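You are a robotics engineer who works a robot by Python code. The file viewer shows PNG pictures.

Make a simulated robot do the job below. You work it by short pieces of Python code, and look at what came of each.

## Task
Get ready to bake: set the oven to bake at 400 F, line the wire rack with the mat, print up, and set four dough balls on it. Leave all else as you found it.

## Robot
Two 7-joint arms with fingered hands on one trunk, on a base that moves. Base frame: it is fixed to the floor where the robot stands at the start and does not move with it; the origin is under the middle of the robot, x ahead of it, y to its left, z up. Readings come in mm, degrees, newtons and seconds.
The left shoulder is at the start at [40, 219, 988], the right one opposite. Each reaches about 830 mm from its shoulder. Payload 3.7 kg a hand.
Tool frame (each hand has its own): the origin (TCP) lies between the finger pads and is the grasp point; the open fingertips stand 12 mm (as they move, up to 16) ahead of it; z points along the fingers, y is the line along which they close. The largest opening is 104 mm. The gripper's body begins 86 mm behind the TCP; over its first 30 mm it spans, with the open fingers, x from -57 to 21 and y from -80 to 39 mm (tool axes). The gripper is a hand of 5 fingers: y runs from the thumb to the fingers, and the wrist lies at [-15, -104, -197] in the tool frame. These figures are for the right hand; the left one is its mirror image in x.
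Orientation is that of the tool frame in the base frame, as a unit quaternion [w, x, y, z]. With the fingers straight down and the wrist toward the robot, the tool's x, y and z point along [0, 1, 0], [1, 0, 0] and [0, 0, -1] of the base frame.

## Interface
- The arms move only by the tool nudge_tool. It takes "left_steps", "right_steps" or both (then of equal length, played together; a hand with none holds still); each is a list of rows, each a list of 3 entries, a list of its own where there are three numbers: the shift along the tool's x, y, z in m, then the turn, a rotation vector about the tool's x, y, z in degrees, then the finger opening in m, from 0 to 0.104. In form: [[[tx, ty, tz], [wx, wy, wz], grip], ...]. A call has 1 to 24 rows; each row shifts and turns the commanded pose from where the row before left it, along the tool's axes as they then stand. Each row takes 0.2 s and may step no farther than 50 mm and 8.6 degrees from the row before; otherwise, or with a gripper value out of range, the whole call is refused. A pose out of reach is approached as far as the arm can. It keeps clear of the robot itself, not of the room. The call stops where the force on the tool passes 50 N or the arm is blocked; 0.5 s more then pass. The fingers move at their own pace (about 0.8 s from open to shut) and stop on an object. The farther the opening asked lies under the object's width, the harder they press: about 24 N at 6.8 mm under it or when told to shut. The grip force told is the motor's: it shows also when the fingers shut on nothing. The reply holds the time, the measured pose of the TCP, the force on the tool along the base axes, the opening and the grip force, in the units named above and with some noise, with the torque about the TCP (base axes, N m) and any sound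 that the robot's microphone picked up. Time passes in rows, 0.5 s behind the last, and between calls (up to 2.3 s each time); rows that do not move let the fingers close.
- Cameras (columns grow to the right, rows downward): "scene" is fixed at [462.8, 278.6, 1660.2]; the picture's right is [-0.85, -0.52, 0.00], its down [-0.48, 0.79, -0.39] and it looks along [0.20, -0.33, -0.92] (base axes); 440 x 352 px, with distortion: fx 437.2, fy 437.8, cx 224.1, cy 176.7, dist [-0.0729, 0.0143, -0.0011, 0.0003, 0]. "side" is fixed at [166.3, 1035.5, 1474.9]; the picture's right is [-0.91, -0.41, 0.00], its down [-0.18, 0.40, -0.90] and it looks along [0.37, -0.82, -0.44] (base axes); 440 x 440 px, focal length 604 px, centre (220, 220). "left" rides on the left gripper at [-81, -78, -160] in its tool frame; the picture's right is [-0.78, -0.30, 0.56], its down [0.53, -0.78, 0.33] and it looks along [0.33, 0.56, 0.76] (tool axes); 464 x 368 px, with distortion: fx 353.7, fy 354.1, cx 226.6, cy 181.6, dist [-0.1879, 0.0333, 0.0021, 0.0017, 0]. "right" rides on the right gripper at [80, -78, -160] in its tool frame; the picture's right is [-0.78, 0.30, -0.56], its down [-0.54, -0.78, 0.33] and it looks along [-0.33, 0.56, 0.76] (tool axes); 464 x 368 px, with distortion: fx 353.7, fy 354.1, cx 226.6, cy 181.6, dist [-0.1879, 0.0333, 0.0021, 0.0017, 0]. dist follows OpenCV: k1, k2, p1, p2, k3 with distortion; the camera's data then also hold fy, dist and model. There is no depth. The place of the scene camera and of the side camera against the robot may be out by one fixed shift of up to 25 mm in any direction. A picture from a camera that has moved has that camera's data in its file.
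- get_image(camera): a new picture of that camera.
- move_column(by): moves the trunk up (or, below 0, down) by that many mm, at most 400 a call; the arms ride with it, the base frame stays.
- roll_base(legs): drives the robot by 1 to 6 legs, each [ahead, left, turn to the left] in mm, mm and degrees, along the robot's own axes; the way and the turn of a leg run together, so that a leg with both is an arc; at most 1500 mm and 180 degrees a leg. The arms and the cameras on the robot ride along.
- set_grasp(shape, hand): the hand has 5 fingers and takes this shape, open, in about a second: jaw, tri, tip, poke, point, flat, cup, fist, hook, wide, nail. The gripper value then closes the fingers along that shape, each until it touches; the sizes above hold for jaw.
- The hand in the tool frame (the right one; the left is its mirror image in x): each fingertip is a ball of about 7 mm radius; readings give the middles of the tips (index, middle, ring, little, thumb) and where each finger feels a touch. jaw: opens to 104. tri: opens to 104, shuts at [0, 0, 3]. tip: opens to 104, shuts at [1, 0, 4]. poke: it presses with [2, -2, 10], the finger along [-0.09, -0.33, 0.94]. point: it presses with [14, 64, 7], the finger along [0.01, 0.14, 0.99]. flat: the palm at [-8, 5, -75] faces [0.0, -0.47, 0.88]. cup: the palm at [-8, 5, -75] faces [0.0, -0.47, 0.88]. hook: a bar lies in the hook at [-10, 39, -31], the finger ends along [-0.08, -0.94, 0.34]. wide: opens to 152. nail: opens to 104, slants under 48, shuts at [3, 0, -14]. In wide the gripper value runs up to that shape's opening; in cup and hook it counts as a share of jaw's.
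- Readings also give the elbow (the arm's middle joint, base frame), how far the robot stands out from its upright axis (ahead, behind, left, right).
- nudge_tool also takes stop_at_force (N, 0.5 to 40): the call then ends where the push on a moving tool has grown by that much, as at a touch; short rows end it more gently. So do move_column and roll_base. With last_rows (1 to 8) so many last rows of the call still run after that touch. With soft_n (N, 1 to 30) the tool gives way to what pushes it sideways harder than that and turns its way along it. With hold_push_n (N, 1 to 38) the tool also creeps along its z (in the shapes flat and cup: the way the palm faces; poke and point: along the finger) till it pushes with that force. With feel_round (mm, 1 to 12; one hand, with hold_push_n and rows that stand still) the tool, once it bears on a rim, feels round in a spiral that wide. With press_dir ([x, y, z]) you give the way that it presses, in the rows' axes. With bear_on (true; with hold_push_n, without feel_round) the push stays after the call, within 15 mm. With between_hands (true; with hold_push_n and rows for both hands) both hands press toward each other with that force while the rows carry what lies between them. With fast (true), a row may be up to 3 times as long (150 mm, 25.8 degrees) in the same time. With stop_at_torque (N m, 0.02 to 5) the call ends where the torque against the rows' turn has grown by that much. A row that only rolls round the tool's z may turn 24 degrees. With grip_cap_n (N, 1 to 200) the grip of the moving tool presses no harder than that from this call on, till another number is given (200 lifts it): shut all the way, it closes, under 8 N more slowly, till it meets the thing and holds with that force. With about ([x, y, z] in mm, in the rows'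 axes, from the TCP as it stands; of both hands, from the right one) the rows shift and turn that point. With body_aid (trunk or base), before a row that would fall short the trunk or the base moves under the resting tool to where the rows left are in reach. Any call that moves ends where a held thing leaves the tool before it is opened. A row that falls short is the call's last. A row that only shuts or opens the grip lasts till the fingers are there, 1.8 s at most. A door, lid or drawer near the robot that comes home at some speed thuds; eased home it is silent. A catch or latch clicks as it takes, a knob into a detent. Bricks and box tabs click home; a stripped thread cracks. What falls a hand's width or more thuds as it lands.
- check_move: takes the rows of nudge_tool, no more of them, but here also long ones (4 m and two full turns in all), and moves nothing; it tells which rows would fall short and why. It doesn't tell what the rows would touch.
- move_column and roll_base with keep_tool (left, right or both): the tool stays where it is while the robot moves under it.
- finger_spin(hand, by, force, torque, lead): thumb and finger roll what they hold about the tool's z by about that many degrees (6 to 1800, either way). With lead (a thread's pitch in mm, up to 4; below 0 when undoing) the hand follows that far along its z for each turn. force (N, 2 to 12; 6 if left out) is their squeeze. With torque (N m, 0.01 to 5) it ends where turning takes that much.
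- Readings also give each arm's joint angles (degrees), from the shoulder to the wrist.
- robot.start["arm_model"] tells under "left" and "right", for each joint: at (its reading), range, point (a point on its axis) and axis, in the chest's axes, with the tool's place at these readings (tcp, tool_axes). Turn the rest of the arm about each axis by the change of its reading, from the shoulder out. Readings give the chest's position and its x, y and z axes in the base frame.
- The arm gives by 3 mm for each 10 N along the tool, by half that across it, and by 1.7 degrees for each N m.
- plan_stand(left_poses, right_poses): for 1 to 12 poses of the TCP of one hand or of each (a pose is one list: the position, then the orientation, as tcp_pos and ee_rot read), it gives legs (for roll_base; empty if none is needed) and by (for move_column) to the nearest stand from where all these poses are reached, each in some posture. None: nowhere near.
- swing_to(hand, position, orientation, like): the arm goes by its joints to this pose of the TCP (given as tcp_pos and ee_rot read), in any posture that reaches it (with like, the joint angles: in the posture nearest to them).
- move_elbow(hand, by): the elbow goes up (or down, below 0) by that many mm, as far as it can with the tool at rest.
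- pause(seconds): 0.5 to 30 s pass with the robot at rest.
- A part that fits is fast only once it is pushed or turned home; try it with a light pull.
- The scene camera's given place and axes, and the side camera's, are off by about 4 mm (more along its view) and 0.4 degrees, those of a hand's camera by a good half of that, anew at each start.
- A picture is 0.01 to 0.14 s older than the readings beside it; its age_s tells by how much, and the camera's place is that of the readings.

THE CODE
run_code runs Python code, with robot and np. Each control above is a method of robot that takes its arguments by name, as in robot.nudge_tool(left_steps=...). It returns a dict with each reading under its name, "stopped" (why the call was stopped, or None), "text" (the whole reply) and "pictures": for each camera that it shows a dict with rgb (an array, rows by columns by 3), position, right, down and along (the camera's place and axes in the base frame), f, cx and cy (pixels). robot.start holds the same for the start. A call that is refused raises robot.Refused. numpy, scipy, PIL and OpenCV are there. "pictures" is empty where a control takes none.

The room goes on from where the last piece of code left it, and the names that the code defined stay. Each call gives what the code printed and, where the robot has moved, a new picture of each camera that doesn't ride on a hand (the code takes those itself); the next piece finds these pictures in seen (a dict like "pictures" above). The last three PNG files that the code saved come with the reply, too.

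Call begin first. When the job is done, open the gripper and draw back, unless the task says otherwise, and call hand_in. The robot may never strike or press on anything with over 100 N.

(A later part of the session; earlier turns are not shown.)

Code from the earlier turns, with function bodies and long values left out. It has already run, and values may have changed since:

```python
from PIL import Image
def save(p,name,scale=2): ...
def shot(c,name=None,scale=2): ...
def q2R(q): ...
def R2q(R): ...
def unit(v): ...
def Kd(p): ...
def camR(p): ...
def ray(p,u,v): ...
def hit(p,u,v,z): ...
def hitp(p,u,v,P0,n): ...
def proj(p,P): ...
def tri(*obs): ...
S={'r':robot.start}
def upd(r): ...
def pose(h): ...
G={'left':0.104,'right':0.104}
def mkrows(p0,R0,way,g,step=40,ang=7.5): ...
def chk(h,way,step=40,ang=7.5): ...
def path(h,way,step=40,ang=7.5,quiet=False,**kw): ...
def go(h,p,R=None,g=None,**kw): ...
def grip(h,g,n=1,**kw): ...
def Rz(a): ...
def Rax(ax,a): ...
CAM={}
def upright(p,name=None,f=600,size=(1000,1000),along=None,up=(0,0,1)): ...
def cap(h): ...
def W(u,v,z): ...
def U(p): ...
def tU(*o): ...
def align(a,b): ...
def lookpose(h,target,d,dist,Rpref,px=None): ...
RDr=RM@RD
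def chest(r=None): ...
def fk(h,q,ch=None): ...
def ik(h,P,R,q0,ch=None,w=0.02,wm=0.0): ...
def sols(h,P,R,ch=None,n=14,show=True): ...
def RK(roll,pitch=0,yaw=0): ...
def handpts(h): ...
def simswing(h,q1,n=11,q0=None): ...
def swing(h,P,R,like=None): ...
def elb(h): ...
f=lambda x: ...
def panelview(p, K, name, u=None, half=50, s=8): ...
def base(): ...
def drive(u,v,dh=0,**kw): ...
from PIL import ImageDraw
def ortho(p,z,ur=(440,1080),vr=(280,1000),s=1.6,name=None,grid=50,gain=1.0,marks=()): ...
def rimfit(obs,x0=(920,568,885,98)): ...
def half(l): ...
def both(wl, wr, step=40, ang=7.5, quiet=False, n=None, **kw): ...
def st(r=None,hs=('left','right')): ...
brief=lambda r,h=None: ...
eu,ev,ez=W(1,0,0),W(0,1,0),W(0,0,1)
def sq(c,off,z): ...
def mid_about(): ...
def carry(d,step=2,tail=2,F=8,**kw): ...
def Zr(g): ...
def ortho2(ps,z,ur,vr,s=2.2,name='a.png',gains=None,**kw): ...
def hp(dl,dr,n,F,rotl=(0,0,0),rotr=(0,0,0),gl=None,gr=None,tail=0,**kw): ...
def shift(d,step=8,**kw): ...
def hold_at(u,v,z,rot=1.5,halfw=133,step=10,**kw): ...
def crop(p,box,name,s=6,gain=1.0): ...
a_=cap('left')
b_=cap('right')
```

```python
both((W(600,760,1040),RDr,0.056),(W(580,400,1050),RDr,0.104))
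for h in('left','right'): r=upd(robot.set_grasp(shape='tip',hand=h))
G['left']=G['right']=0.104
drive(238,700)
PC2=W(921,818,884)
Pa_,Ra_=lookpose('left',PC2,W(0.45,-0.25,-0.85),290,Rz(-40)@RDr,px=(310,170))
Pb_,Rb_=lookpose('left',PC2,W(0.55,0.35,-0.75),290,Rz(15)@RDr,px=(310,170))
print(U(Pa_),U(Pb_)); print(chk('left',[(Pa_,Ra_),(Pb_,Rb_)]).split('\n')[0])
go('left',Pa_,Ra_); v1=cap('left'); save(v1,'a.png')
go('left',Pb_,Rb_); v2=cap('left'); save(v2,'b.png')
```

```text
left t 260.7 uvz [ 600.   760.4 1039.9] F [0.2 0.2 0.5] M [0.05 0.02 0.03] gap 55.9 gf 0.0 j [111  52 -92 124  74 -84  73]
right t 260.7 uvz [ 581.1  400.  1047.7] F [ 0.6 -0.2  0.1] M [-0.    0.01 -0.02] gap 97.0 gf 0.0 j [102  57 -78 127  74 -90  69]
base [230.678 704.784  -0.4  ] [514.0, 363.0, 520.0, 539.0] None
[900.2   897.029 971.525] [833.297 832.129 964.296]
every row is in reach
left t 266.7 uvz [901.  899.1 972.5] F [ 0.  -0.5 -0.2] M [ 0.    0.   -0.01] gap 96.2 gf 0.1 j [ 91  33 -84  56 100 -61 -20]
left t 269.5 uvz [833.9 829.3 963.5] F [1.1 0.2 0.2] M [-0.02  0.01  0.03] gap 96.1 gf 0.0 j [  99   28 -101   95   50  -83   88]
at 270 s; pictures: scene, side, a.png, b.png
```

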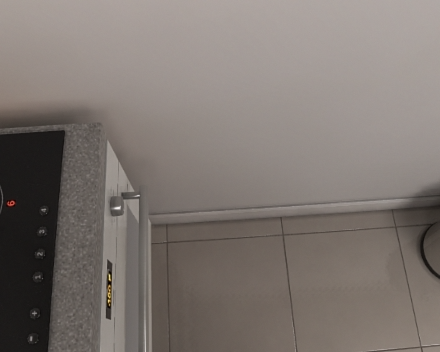

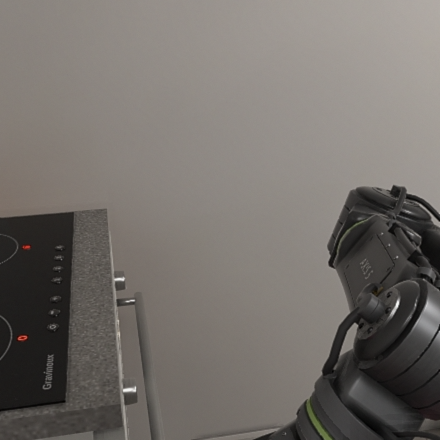

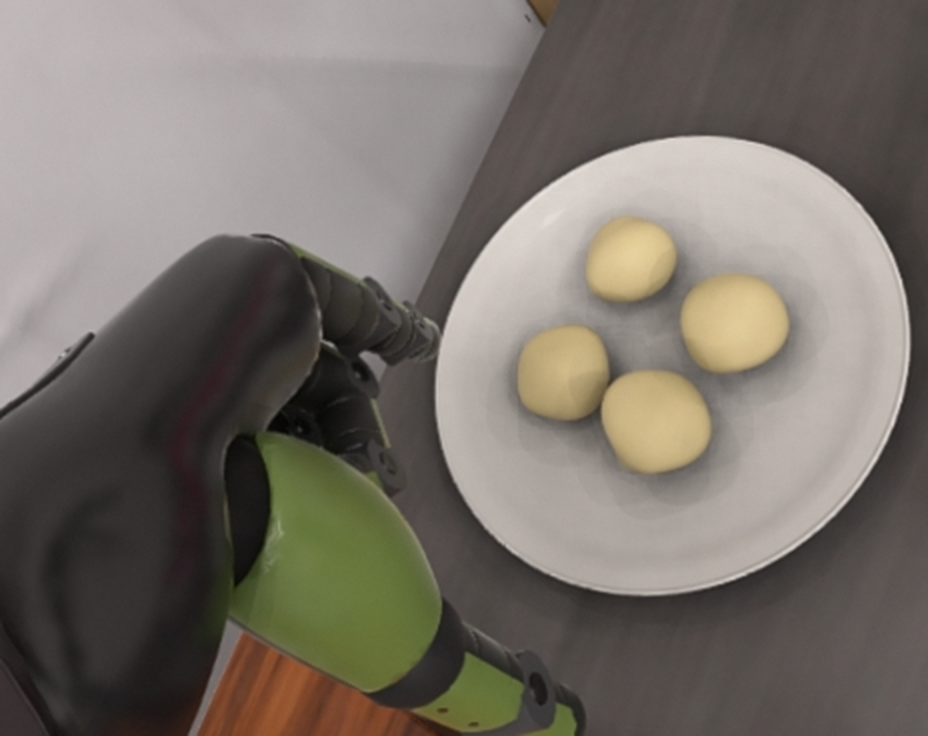

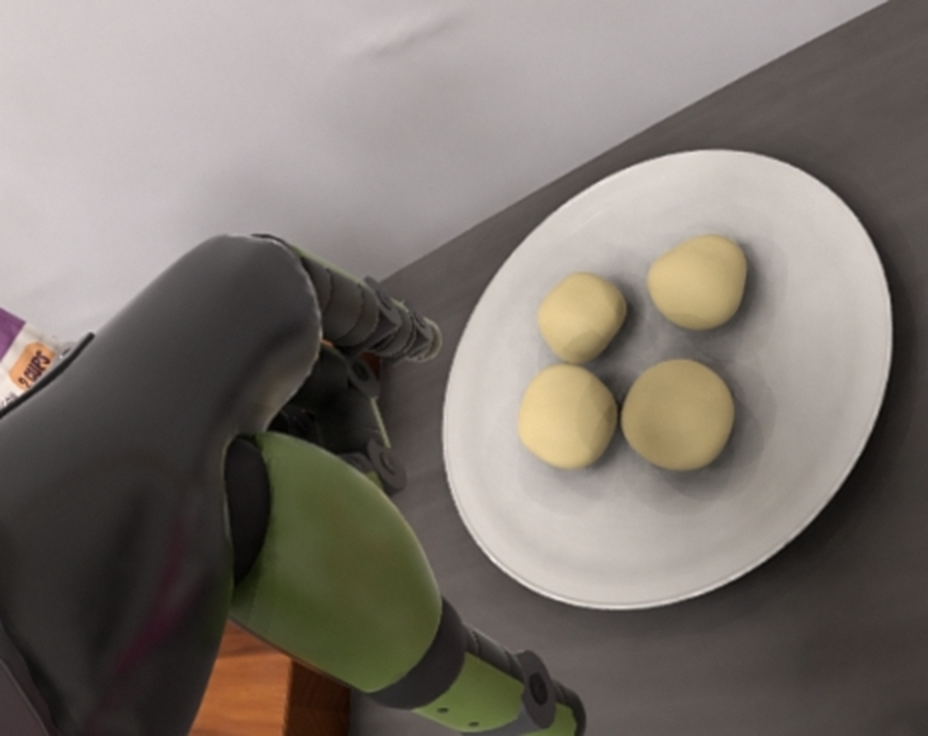

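```python
BL={}
for n_,a,b in zip('ABCD',half([(631,259),(735,323),(563,372),(656,421)]),half([(698,282),(678,414),(582,316),(567,416)])): BL[n_]=tU((v1,*a),(v2,*b))
print(rimfit([(v1,half([(700,135),(560,180),(435,370),(480,520),(640,596),(820,530),(910,335),(850,198)])),(v2,half([(720,149),(580,195),(443,420),(500,572),(630,610),(800,535),(892,335),(840,195)]))],x0=(921,818,884,98)))
for n_,yaws in (('D',(40,30)),('B',(-60,35)),('A',(0,20)),('C',(0,-20))):
    for yw in yaws:
        b=BL[n_]; R_=Rz(yw)@RDr
        print(n_,yw,robot.check_move(left_steps=mkrows(*pose('left'),[(W(b[0],b[1],950),R_),(W(b[0],b[1],883),R_)],0.056,50,8.5))['text'].split('\n')[0])
```

```text
[936.138 782.061 879.533] [0.7, 0.7]
[883.331 800.043 879.156] [0.9, 0.9]
[947.325 837.571 876.4  ] [0.5, 0.5]
[897.875 846.272 881.325] [0.7, 0.7]
(array([917.37 , 816.61 , 878.979, 100.514]), np.float64(1.232215610626966))
D 40 every row is in reach
D 30 every row is in reach
B -60 every row is in reach
B 35 every row is in reach
A 0 every row is in reach
A 20 every row is in reach
C 0 every row is in reach
C -20 every row is in reach
at 272 s; pictures: scene, side
```

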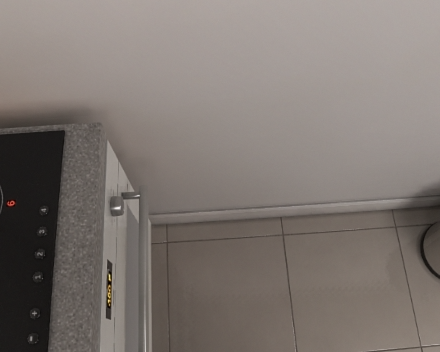

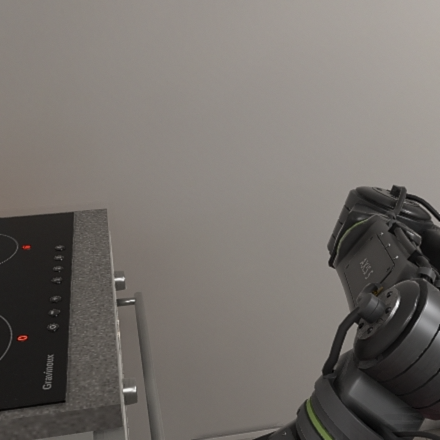

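```python
BP={'A':(934.5,782),'B':(882,800),'C':(945.5,837.5),'D':(896.5,846)}
def marks(p,pts,name):
    im=Image.fromarray(p['rgb']).resize((928,736),Image.LANCZOS); D=ImageDraw.Draw(im)
    for uv in proj(p,pts):
        x_,y_=uv*2+0.5; D.ellipse([x_-4,y_-4,x_+4,y_+4],outline=(255,0,0),width=2)
    im.save(name)
b=BP['D']; Rg=Rz(32)@RDr
go('left',W(b[0],b[1],935),Rg,g=0.054)
go('left',W(b[0],b[1],912),Rg,step=10)
print(S['r']['left_fingertips'])
p=cap('left'); marks(p,[W(*BP[k],882) for k in BP],'a.png')
```

```text
left t 275.5 uvz [896.2 845.2 934. ] F [-0.1  0.2  0. ] M [-0.02 -0.02  0.01] gap 60.7 gf 3.9 j [ 94  19 -98  66  60 -80  84]
left t 277.1 uvz [896.4 846.7 912.8] F [ 0.3 -0.1 -0.1] M [-0.02  0.05  0.03] gap 53.3 gf 0.2 j [ 92  19 -98  66  58 -79  85]
[[-0.3, 34.0, 4.2], [8.7, -4.2, -47.0], [24.6, -7.5, -55.4], [36.0, -8.0, -60.2], [-0.3, -33.3, 3.2]]
at 277 s; pictures: scene, side, a.png
```

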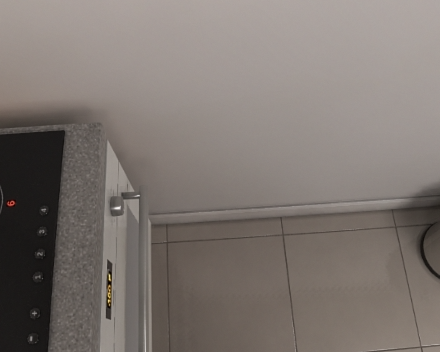

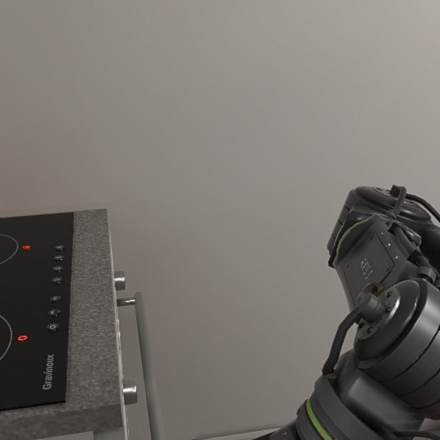

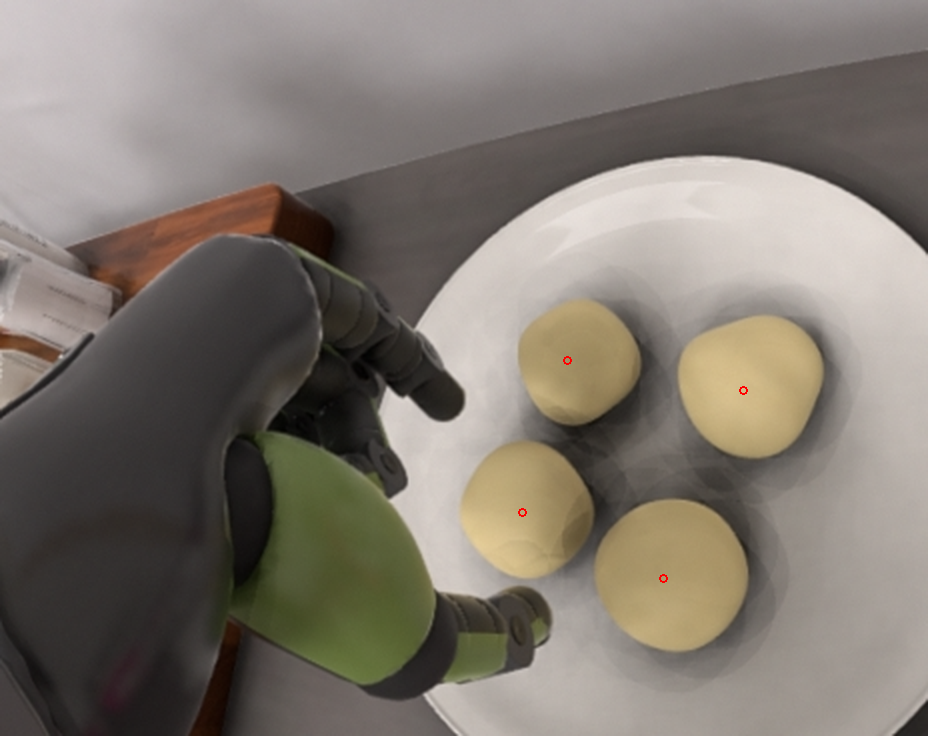

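```python
v3=p
for n_,a,b,c in zip('ABCD',half([(631,259),(735,323),(563,372),(656,421)]),half([(698,282),(678,414),(582,316),(567,416)]),half([(751,385),(671,575),(579,361),(527,509)])): BL[n_]=tU((v1,*a),(v2,*b),(v3,*c))
b=BL['D']
go('left',W(b[0],b[1],884),Rg,step=6,stop_at_force=2)
p=cap('left'); save(p,'a.png')
r=grip('left',0.0,n=4,grip_cap_n=3); print(r['left_fingertips'])
p=cap('left'); save(p,'b.png')
```

```text
[936.917 781.572 878.481] [0.8, 0.9, 0.8]
[883.503 799.753 878.608] [0.9, 1.0, 0.5]
[947.714 837.328 875.599] [0.5, 0.9, 0.7]
[898.105 846.086 880.644] [0.7, 0.9, 0.6]
left t 280.8 uvz [897.  847.4 884.3] F [-1.1 -1.   0.4] M [-0.    0.01  0.  ] gap 53.3 gf 0.0 j [ 89  18 -99  65  56 -76  86]
left t 283.3 uvz [896.9 847.3 884.7] F [ 0.  -0.   0.1] M [ 0.01  0.01 -0.02] gap 14.1 gf 3.0 j [ 89  18 -99  65  56 -76  86]
[[0.1, 14.6, 4.1], [9.3, -4.3, -48.9], [24.2, -7.2, -56.7], [35.3, -8.5, -62.5], [-0.9, -17.1, 3.9]]
at 283 s; pictures: scene, side, a.png, b.png
```

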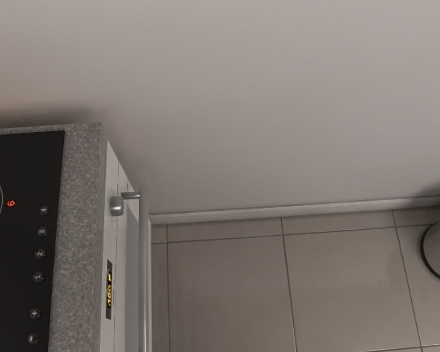

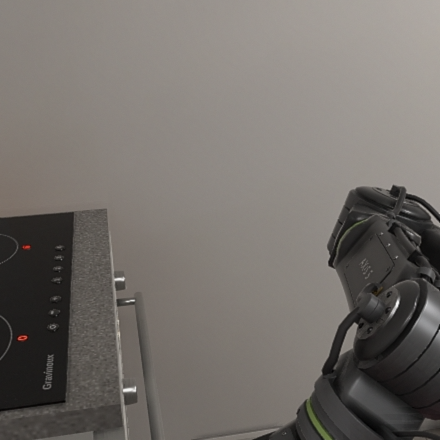

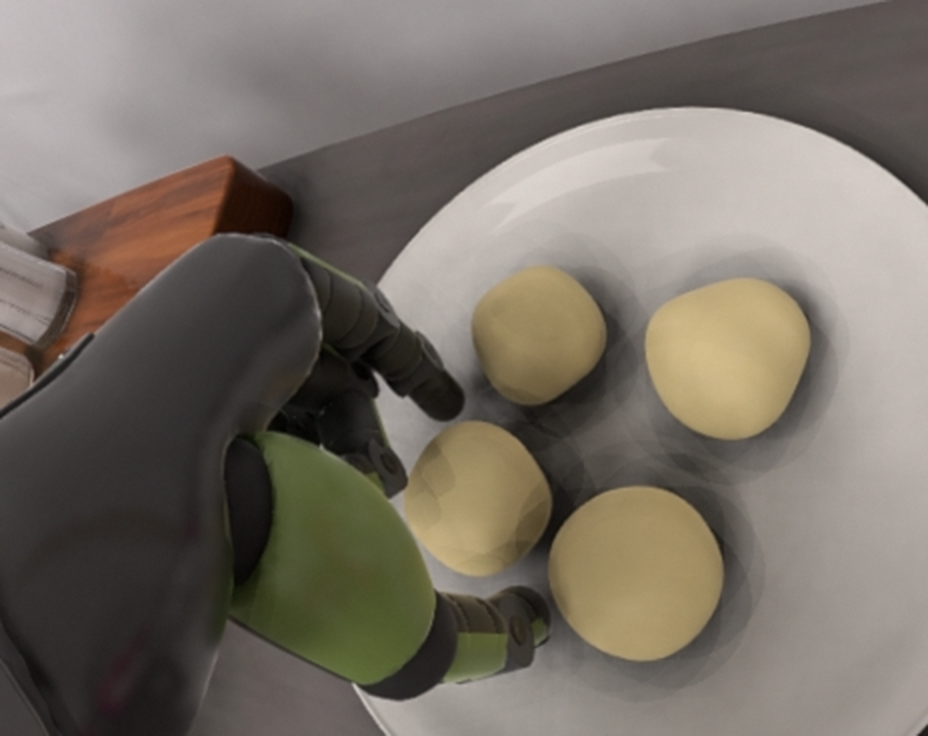

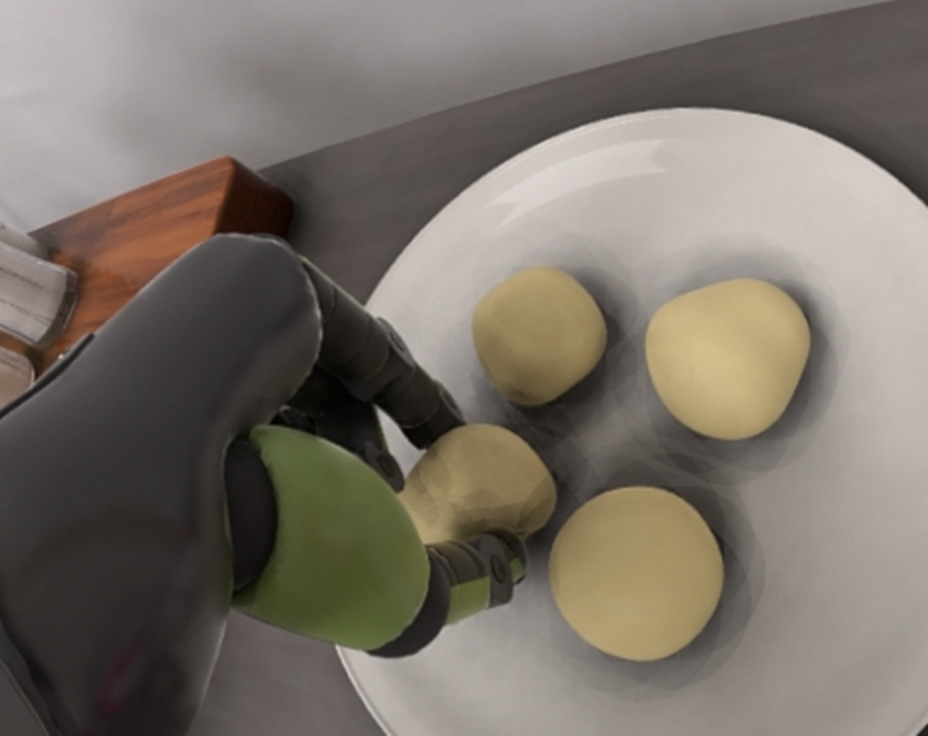

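```python
r=grip('left',0.030,n=4); print(r['left_fingertips'],r.get('left_touch'))
p=cap('left'); save(p,'a.png')
```

```text
left t 287.0 uvz [896.9 847.3 884.6] F [ 0.2 -0.2  0.1] M [-0.01  0.02 -0.04] gap 31.4 gf 0.1 j [ 89  18 -99  65  56 -76  86]
[[0.2, 23.1, 4.1], [8.4, -3.7, -47.1], [24.4, -6.7, -55.7], [36.9, -7.7, -62.3], [0.2, -23.0, 3.5]] None
at 287 s; pictures: scene, side, a.png
```

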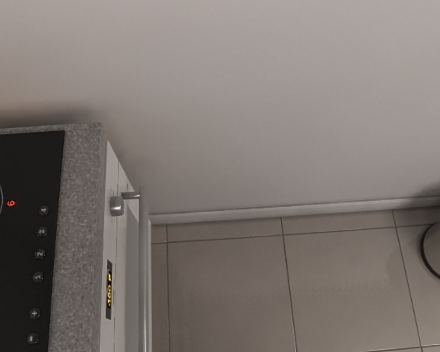

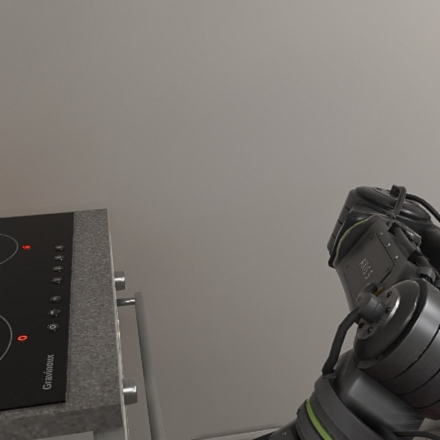

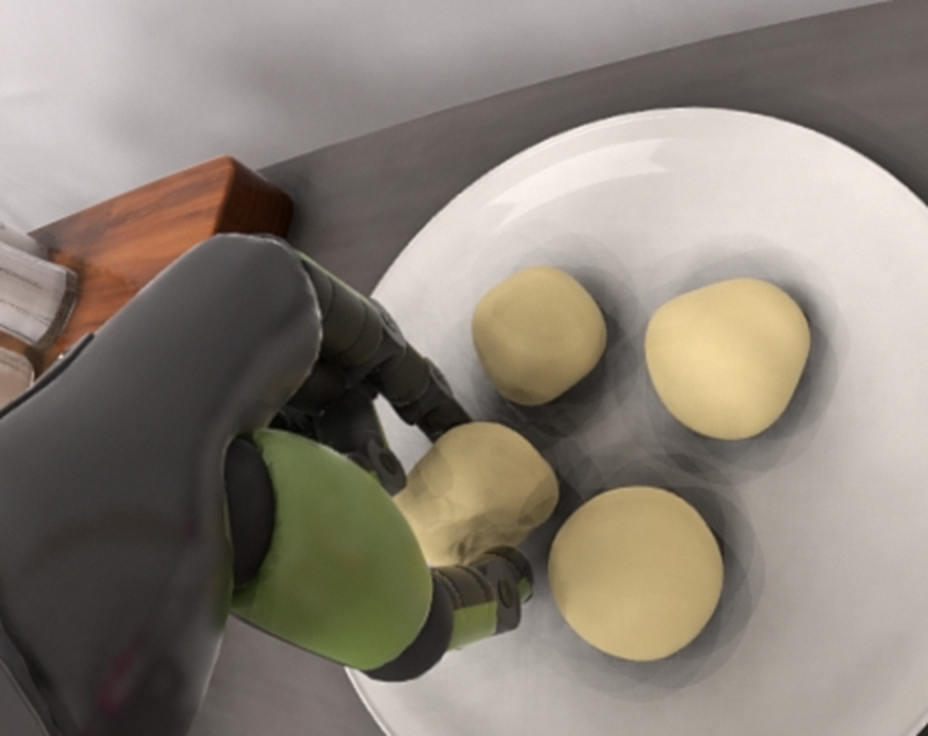

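```python
r=grip('left',0.054,n=2)
go('left',W(b[0],b[1],925),Rg,step=10)
p1=cap('left'); uv=proj(p1,W(*b))[0]; crop(p1,(int(uv[0])-70,int(uv[1])-70,int(uv[0])+70,int(uv[1])+70),'a.png')
Pa_,Ra_=lookpose('left',W(*b),W(0.2,-0.1,-0.95),240,Rz(-25)@RDr,px=(320,250))
print(U(Pa_),chk('left',[(Pa_,Ra_)]))
```

```text
left t 290.2 uvz [896.9 847.3 884.6] F [-0.1 -0.  -0.1] M [-0.01 -0.02 -0.01] gap 52.8 gf 0.2 j [ 89  18 -99  65  56 -76  86]
left t 291.7 uvz [897.8 846.4 924.2] F [ 0.3  0.5 -0.1] M [-0.03 -0.    0.  ] gap 52.7 gf 0.1 j [ 93  19 -97  65  58 -79  84]
[925.78  877.743 935.192] every row is in reach
left fingertips at the last pose, as now bent (base frame): [[283.0, 1255.0, 929.0], [246.0, 1270.0, 980.0], [242.0, 1288.0, 985.0], [240.0, 1300.0, 988.0], [214.0, 1247.0, 935.0]]
at 292 s; pictures: scene, side, a.png
```

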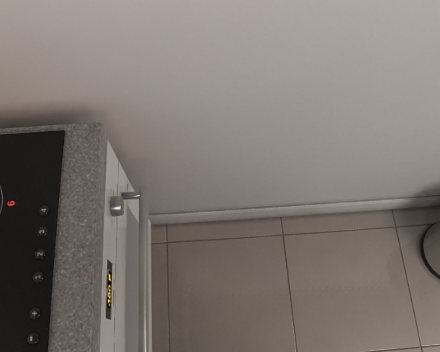

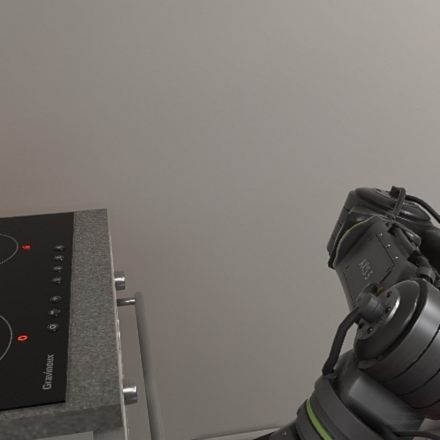

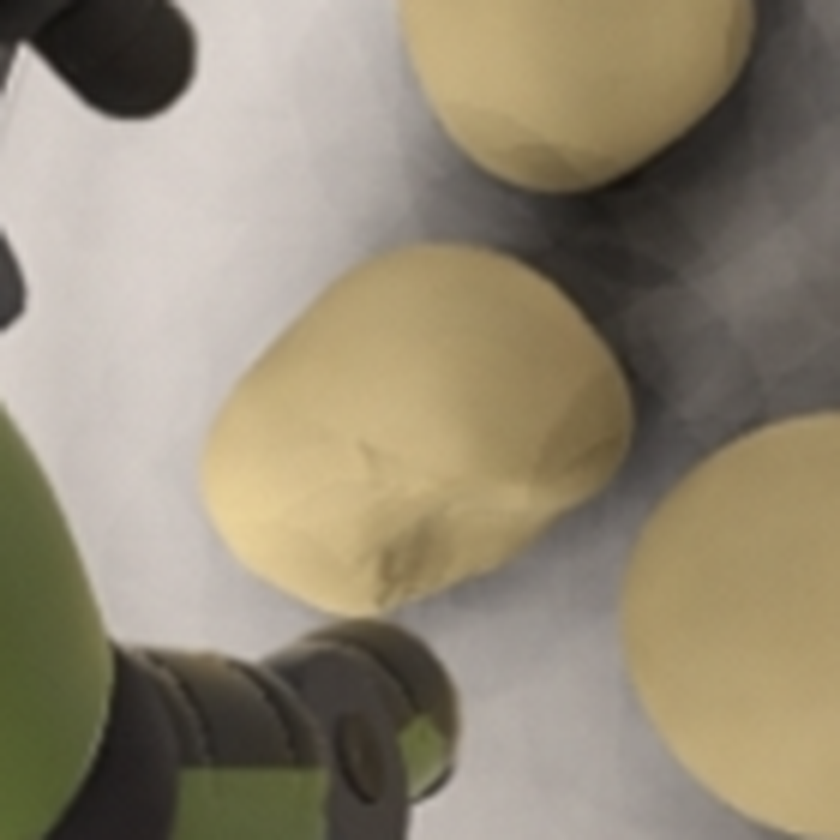

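```python
go('left',Pa_+W(0,0,5),Ra_)
p2=cap('left'); ortho(p2,879,ur=(845,985),vr=(745,885),s=6.5,name='a.png',grid=10); save(p2,'b.png')
```

```text
left t 296.5 uvz [927.4 877.2 940.6] F [0.  0.4 0.4] M [ 0.05 -0.02  0.  ] gap 52.7 gf 0.1 j [ 87  20 -76  31  99 -66 -17]
at 297 s; pictures: scene, side, a.png, b.png
```

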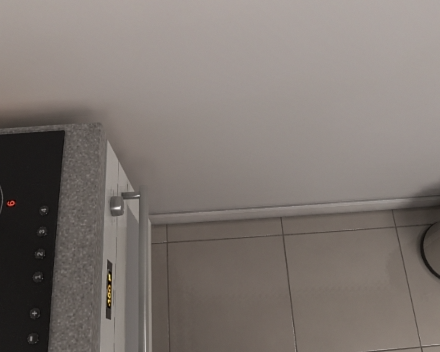

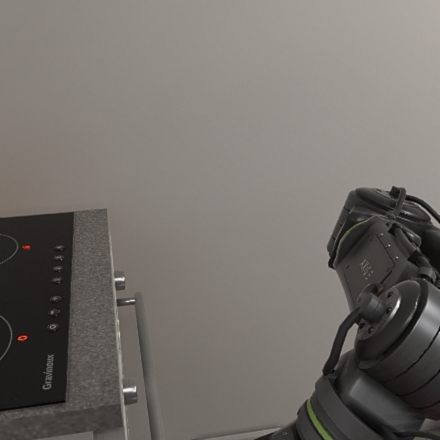

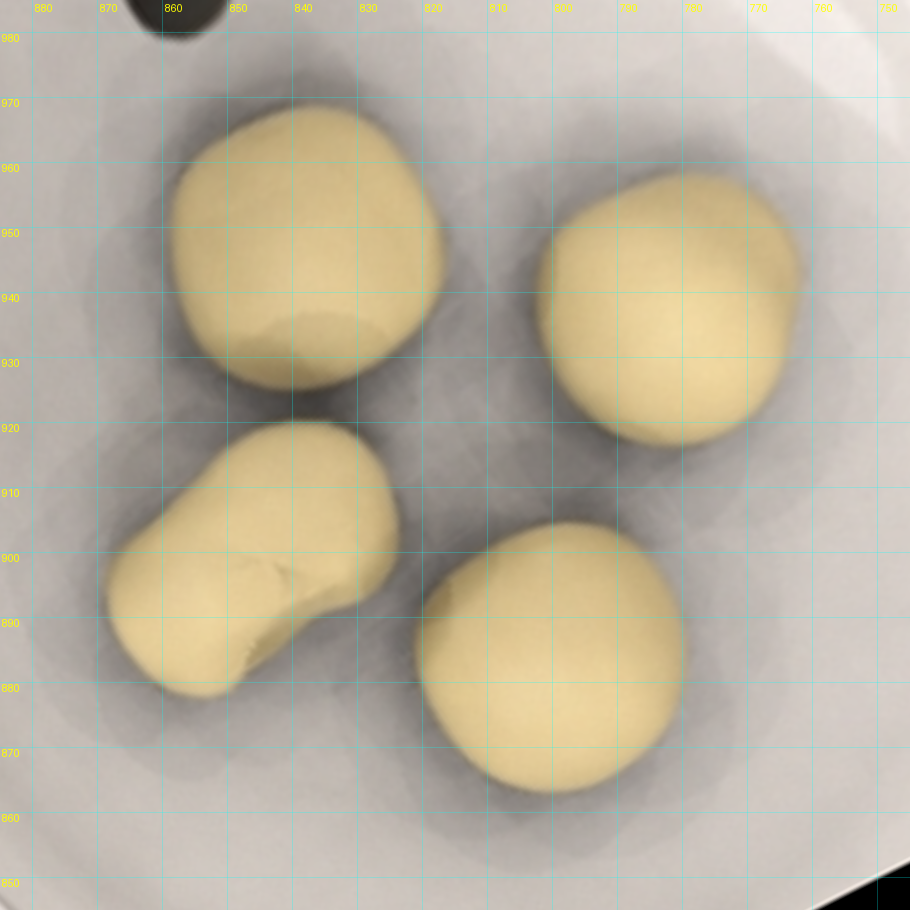

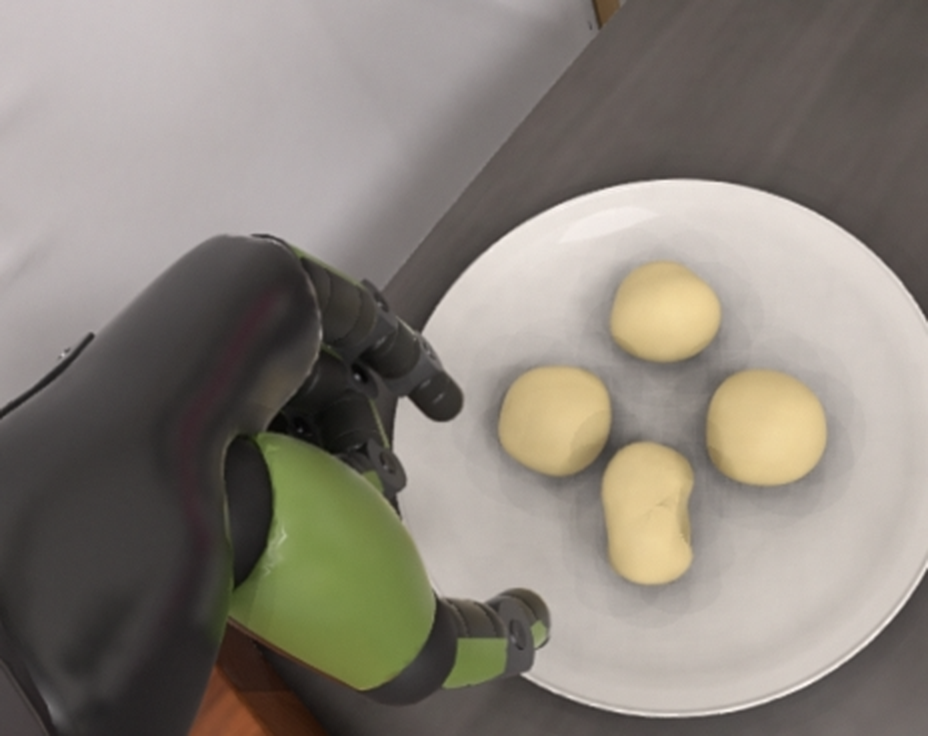

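```python
go('left',W(900,820,950),Rz(10)@RDr)
r=upd(robot.set_grasp(shape='tri',hand='left')); G['left']=0.104
grip('left',0.054)
def over(b,yaw,z=915):
    Rg=Rz(yaw)@RDr
    go('left',W(b[0],b[1],940),Rg,quiet=True)
    go('left',W(b[0],b[1],z),Rg,step=12,quiet=True)
    return Rg
b=(937,781.8); Rg=over(b,30)
go('left',W(b[0],b[1],880),Rg,step=6,stop_at_force=1.5)
p=cap('left'); save(p,'a.png')
r=grip('left',0.033,n=3); print(r['left_fingertips'],r.get('left_touch'))
p=cap('left'); save(p,'b.png')
```

```text
left t 300.9 uvz [898.6 820.9 949.4] F [-0.5  0.3 -0.4] M [ 0.02 -0.01 -0.01] gap 52.7 gf 0.0 j [ 94  22 -96  70  61 -69  65]
left t 303.7 uvz [898.7 821.  949.4] F [-0.2 -0.2  0. ] M [ 0.01 -0.02  0.  ] gap 53.5 gf 0.1 j [ 94  22 -96  70  62 -69  65]
left t 308.7 uvz [937.6 782.9 879.1] F [-0.7  0.1 -0.2] M [-0.01 -0.02 -0.01] gap 53.2 gf 0.2 j [ 86   1 -96  37  56 -71  76]
left t 311.2 uvz [937.6 782.5 879.4] F [ 0.1 -0.2  0.2] M [ 0.02 -0.01  0.02] gap 30.6 gf 0.9 j [ 86   1 -96  37  56 -71  76]
[[-8.3, 20.8, 4.5], [8.6, 22.0, 4.9], [25.2, -7.4, -61.2], [35.0, -6.7, -66.0], [0.4, -22.0, 3.1]] None
at 311 s; pictures: scene, side, a.png, b.png
```

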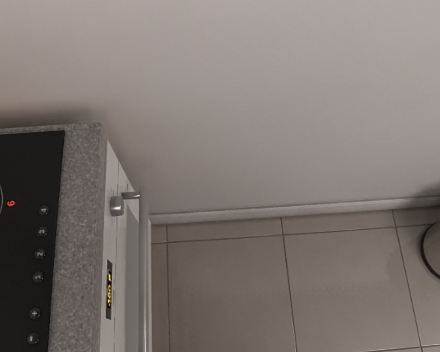

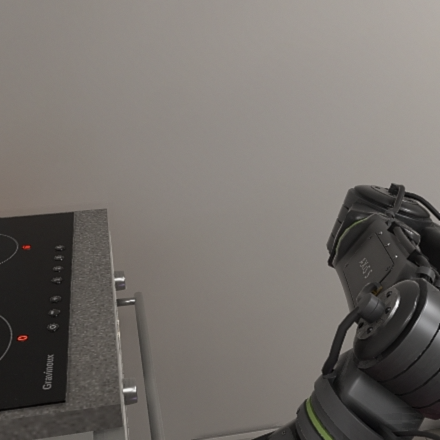

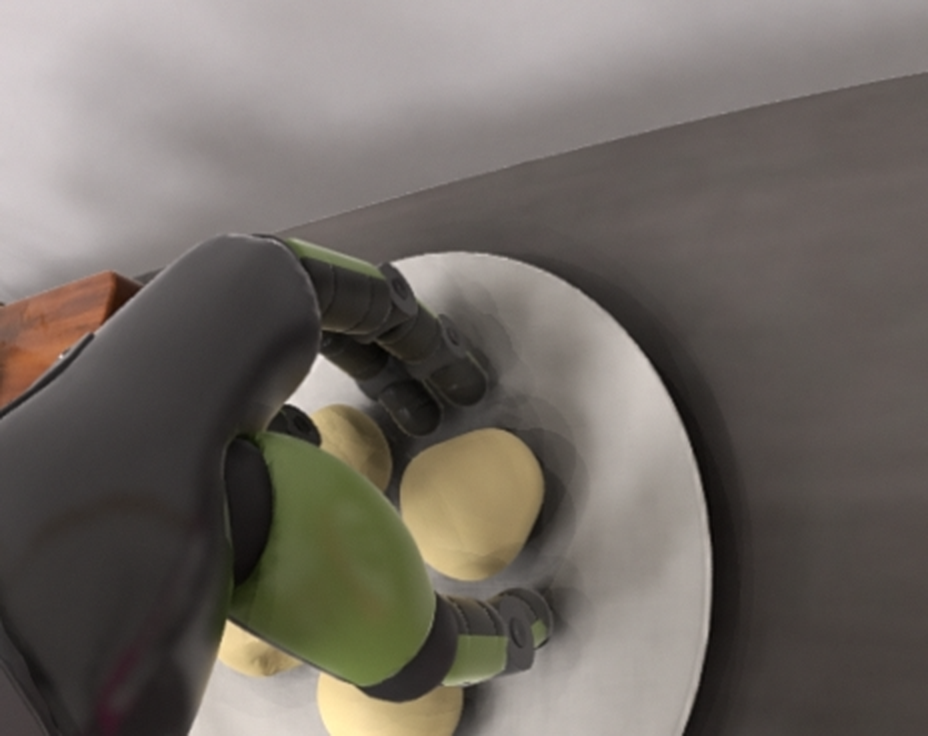

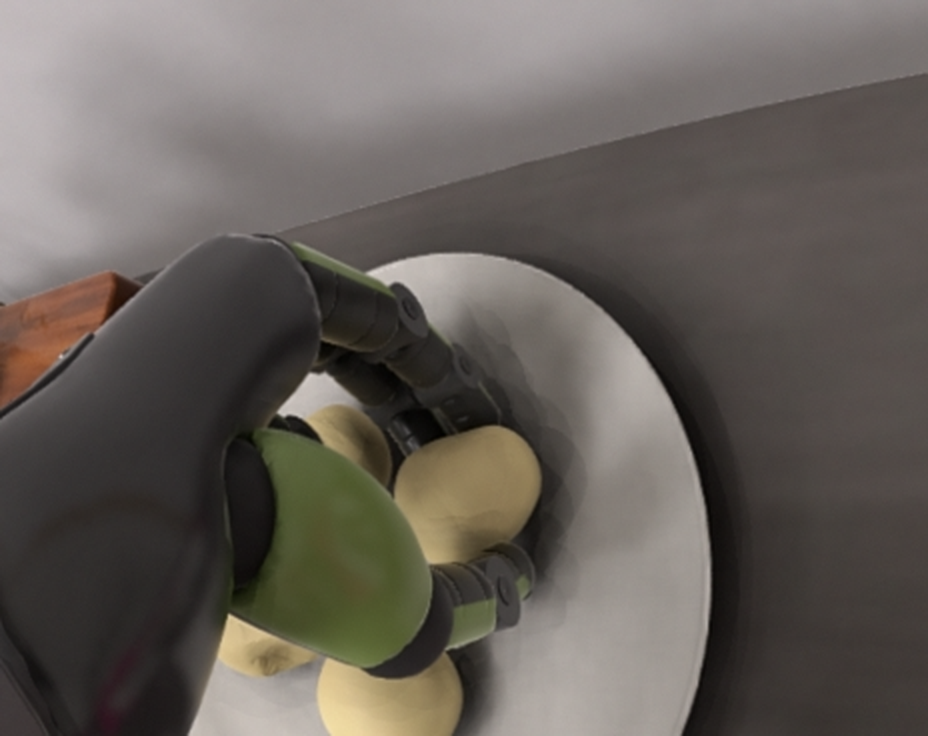

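```python
go('left',W(b[0],b[1],905),Rg,step=5)
p=cap('left'); save(p,'a.png')
Rp_=Rz(10)@RDr
for t in [(693,535),(549,535),(692,690),(548,689)]:
    print(t,robot.check_move(left_steps=mkrows(*pose('left'),[(W(900,780,935),Rg),(W(t[0],t[1],935),Rp_),(W(t[0],t[1],899),Rp_)],0.033,50,8.5))['text'].split('\n')[0])
print(U(pose('right')[0]))
```

```text
left t 314.9 uvz [937.1 782.4 906. ] F [-0.6 -0.8 -0.1] M [-0.01 -0.01  0.  ] gap 32.4 gf 0.3 j [ 88   2 -95  40  57 -73  75]
(693, 535) left hand would fall short: row 7, 8 (row 7: the arm would meet the other arm; short by 16.0 mm and 1.0 degrees; the last pose is in reach with the trunk moved by -250.0 mm; with body_aid the robot looks for a place from which the rows are in reach)
(549, 535) every row is in reach
(692, 690) every row is in reach
(548, 689) every row is in reach
[ 663.716  508.574 1048.7  ]
at 316 s; pictures: scene, side, a.png
```

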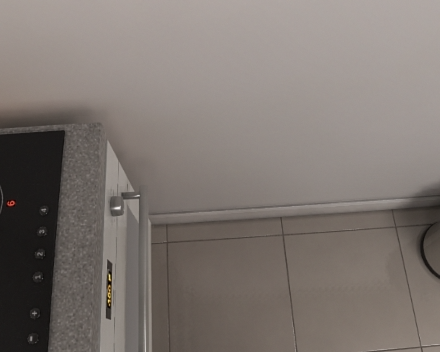

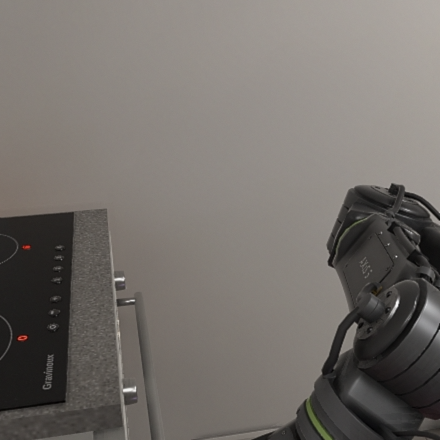

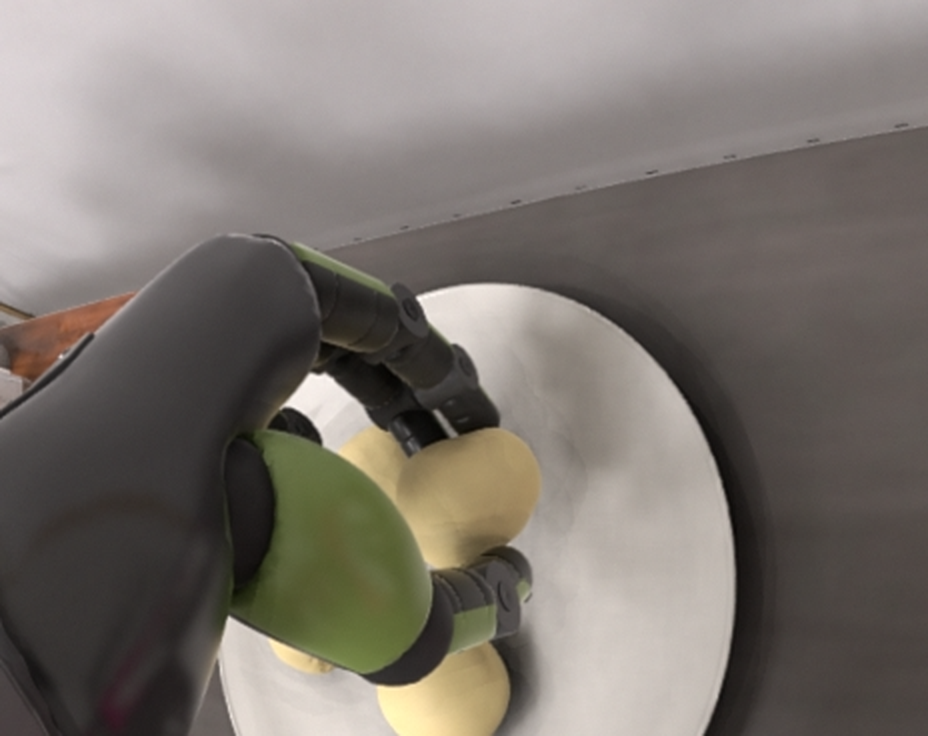

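```python
Po,Ro=lookpose('right',W(630,590,900),W(0.25,0.8,-0.5),400,Rz(70)@Rax(ev,-15)@RDr,px=(170,130))
print(U(Po),U(Po+Ro@CAM['right'][0]),chk('right',[(Po,Ro)]))
print(sols('right',Po,Ro,n=1))
```

```text
[623.691 375.752 981.532] [ 527.537  262.118 1104.926] every row is in reach
right fingertips at the last pose, as now bent (base frame): [[271.0, 719.0, 1000.0], [311.0, 654.0, 1023.0], [328.0, 656.0, 1028.0], [340.0, 657.0, 1033.0], [311.0, 618.0, 959.0]]
[ 22.  70.  -6.  95. 127. -86. -61.] marg 29 elb [ 334.  188. 1040.] wr [ 614.  204. 1124.]
[array([ 22.435,  69.534,  -6.472,  95.272, 127.243, -86.125, -61.021])]
at 318 s; pictures: scene, side
```

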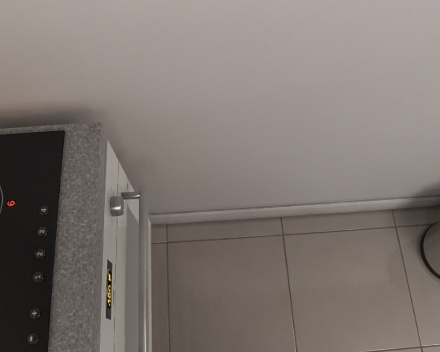

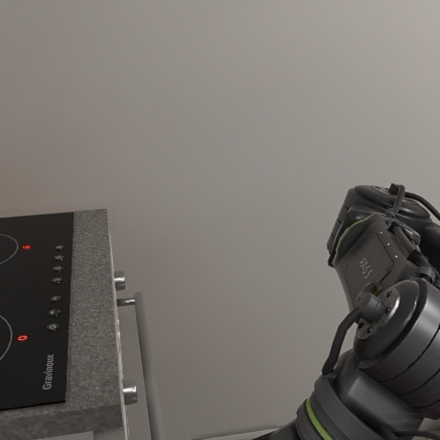

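```python
go('right',Po+W(0,-20,10),Ro)
t=(549,535); Rp_=Rz(0)@RDr
path('left',[(W(937,782,922),Rg),(W(800,650,925),Rz(15)@RDr),(W(t[0],t[1],925),Rp_)],step=14,ang=3)
go('left',W(t[0],t[1],905),Rp_,step=5,stop_at_force=1.5)
a_=cap('left'); b_=cap('right'); save(a_,'a.png'); save(b_,'b.png')
```

```text
right t 322.6 uvz [625.6 356.2 991.3] F [-0.6 -0.5 -0.2] M [-0.03  0.01  0.02] gap 95.9 gf 0.0 j [ 79  84 -78  92 147 -77 -75]
left t 331.1 uvz [548.1 534.9 927.2] F [0.7 0.1 0.9] M [0.01 0.01 0.01] gap 32.4 gf 0.6 j [  91  -16  -92  105   58 -105  117]
left t 332.6 uvz [548.6 534.3 904. ] F [ 0.2  0.7 -1.1] M [-0.01 -0.03  0.  ] gap 32.4 gf 0.0 j [  89  -16  -95  104   56 -104  118]
at 333 s; pictures: scene, side, a.png, b.png
```

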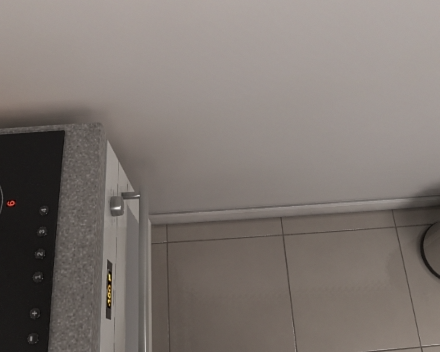

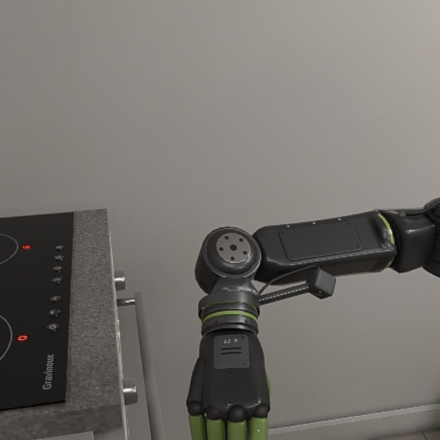

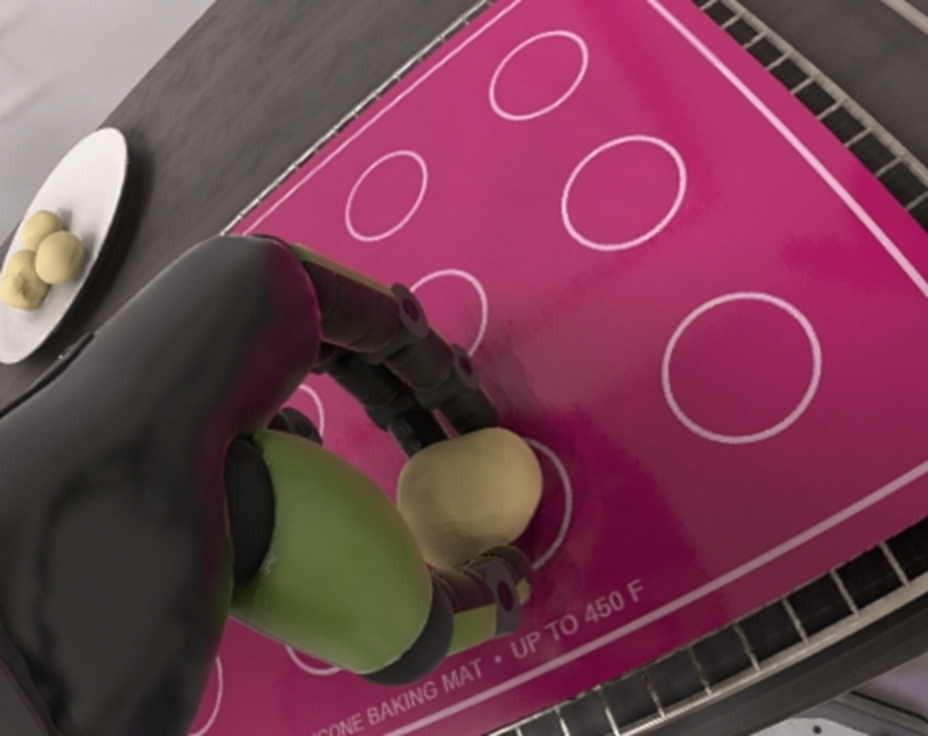

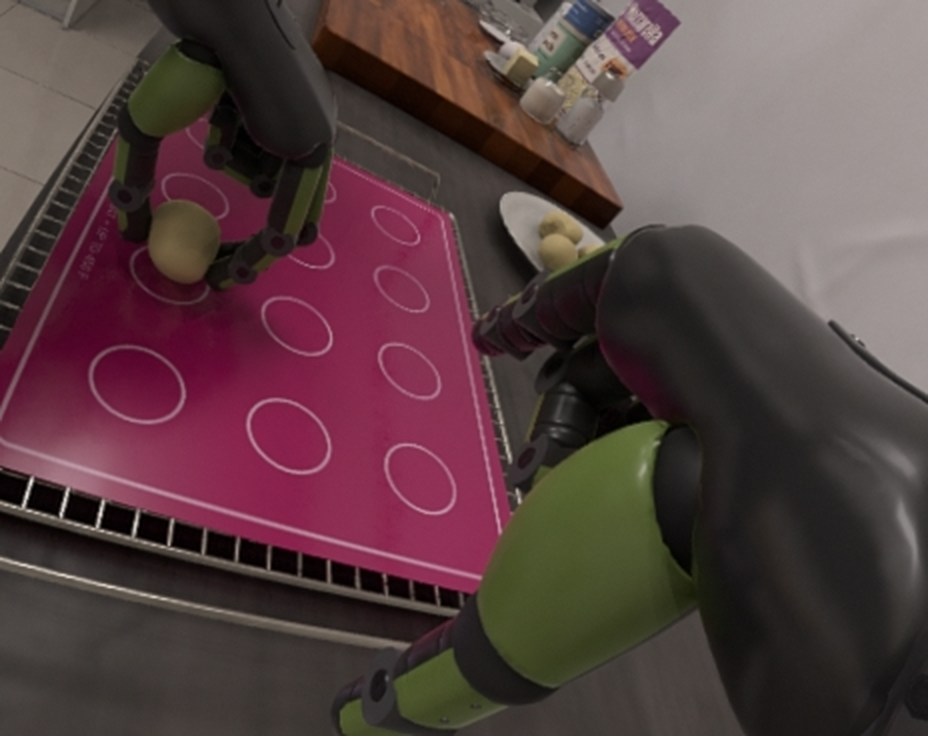

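```python
go('left',W(t[0],t[1],899.5),Rp_,step=2,stop_at_force=1.5)
r=upd(robot.pause(seconds=0.6)); st(r,['left'])
grip('left',0.054,n=2)
go('left',W(t[0],t[1],945),Rp_,step=10)
a_=cap('left'); b_=cap('right'); save(a_,'a.png'); save(b_,'b.png')
```

```text
left t 335.8 uvz [550.9 536.4 900.5] F [ 0.1  0.9 -0.7] M [-0.   -0.02  0.01] gap 32.4 gf 0.5 j [  89  -16  -96  104   55 -104  118]
left t 336.5 uvz [550.8 536.6 900.6] F [-0.1 -0.   0.1] M [ 0.01 -0.01 -0.01] gap 32.4 gf 1.1 j [  89  -16  -96  104   55 -104  118]
left t 337.7 uvz [551.  536.6 900.7] F [-0.  -0.1 -0.2] M [0.01 0.03 0.02] gap 53.0 gf 0.0 j [  89  -16  -96  104   55 -104  118]
left t 339.4 uvz [546.3 535.2 944.6] F [-0.3 -0.2  0.8] M [-0.01 -0.03 -0.03] gap 53.0 gf 0.0 j [  94  -16  -91  104   61 -106  117]
at 340 s; pictures: scene, side, a.png, b.png
```

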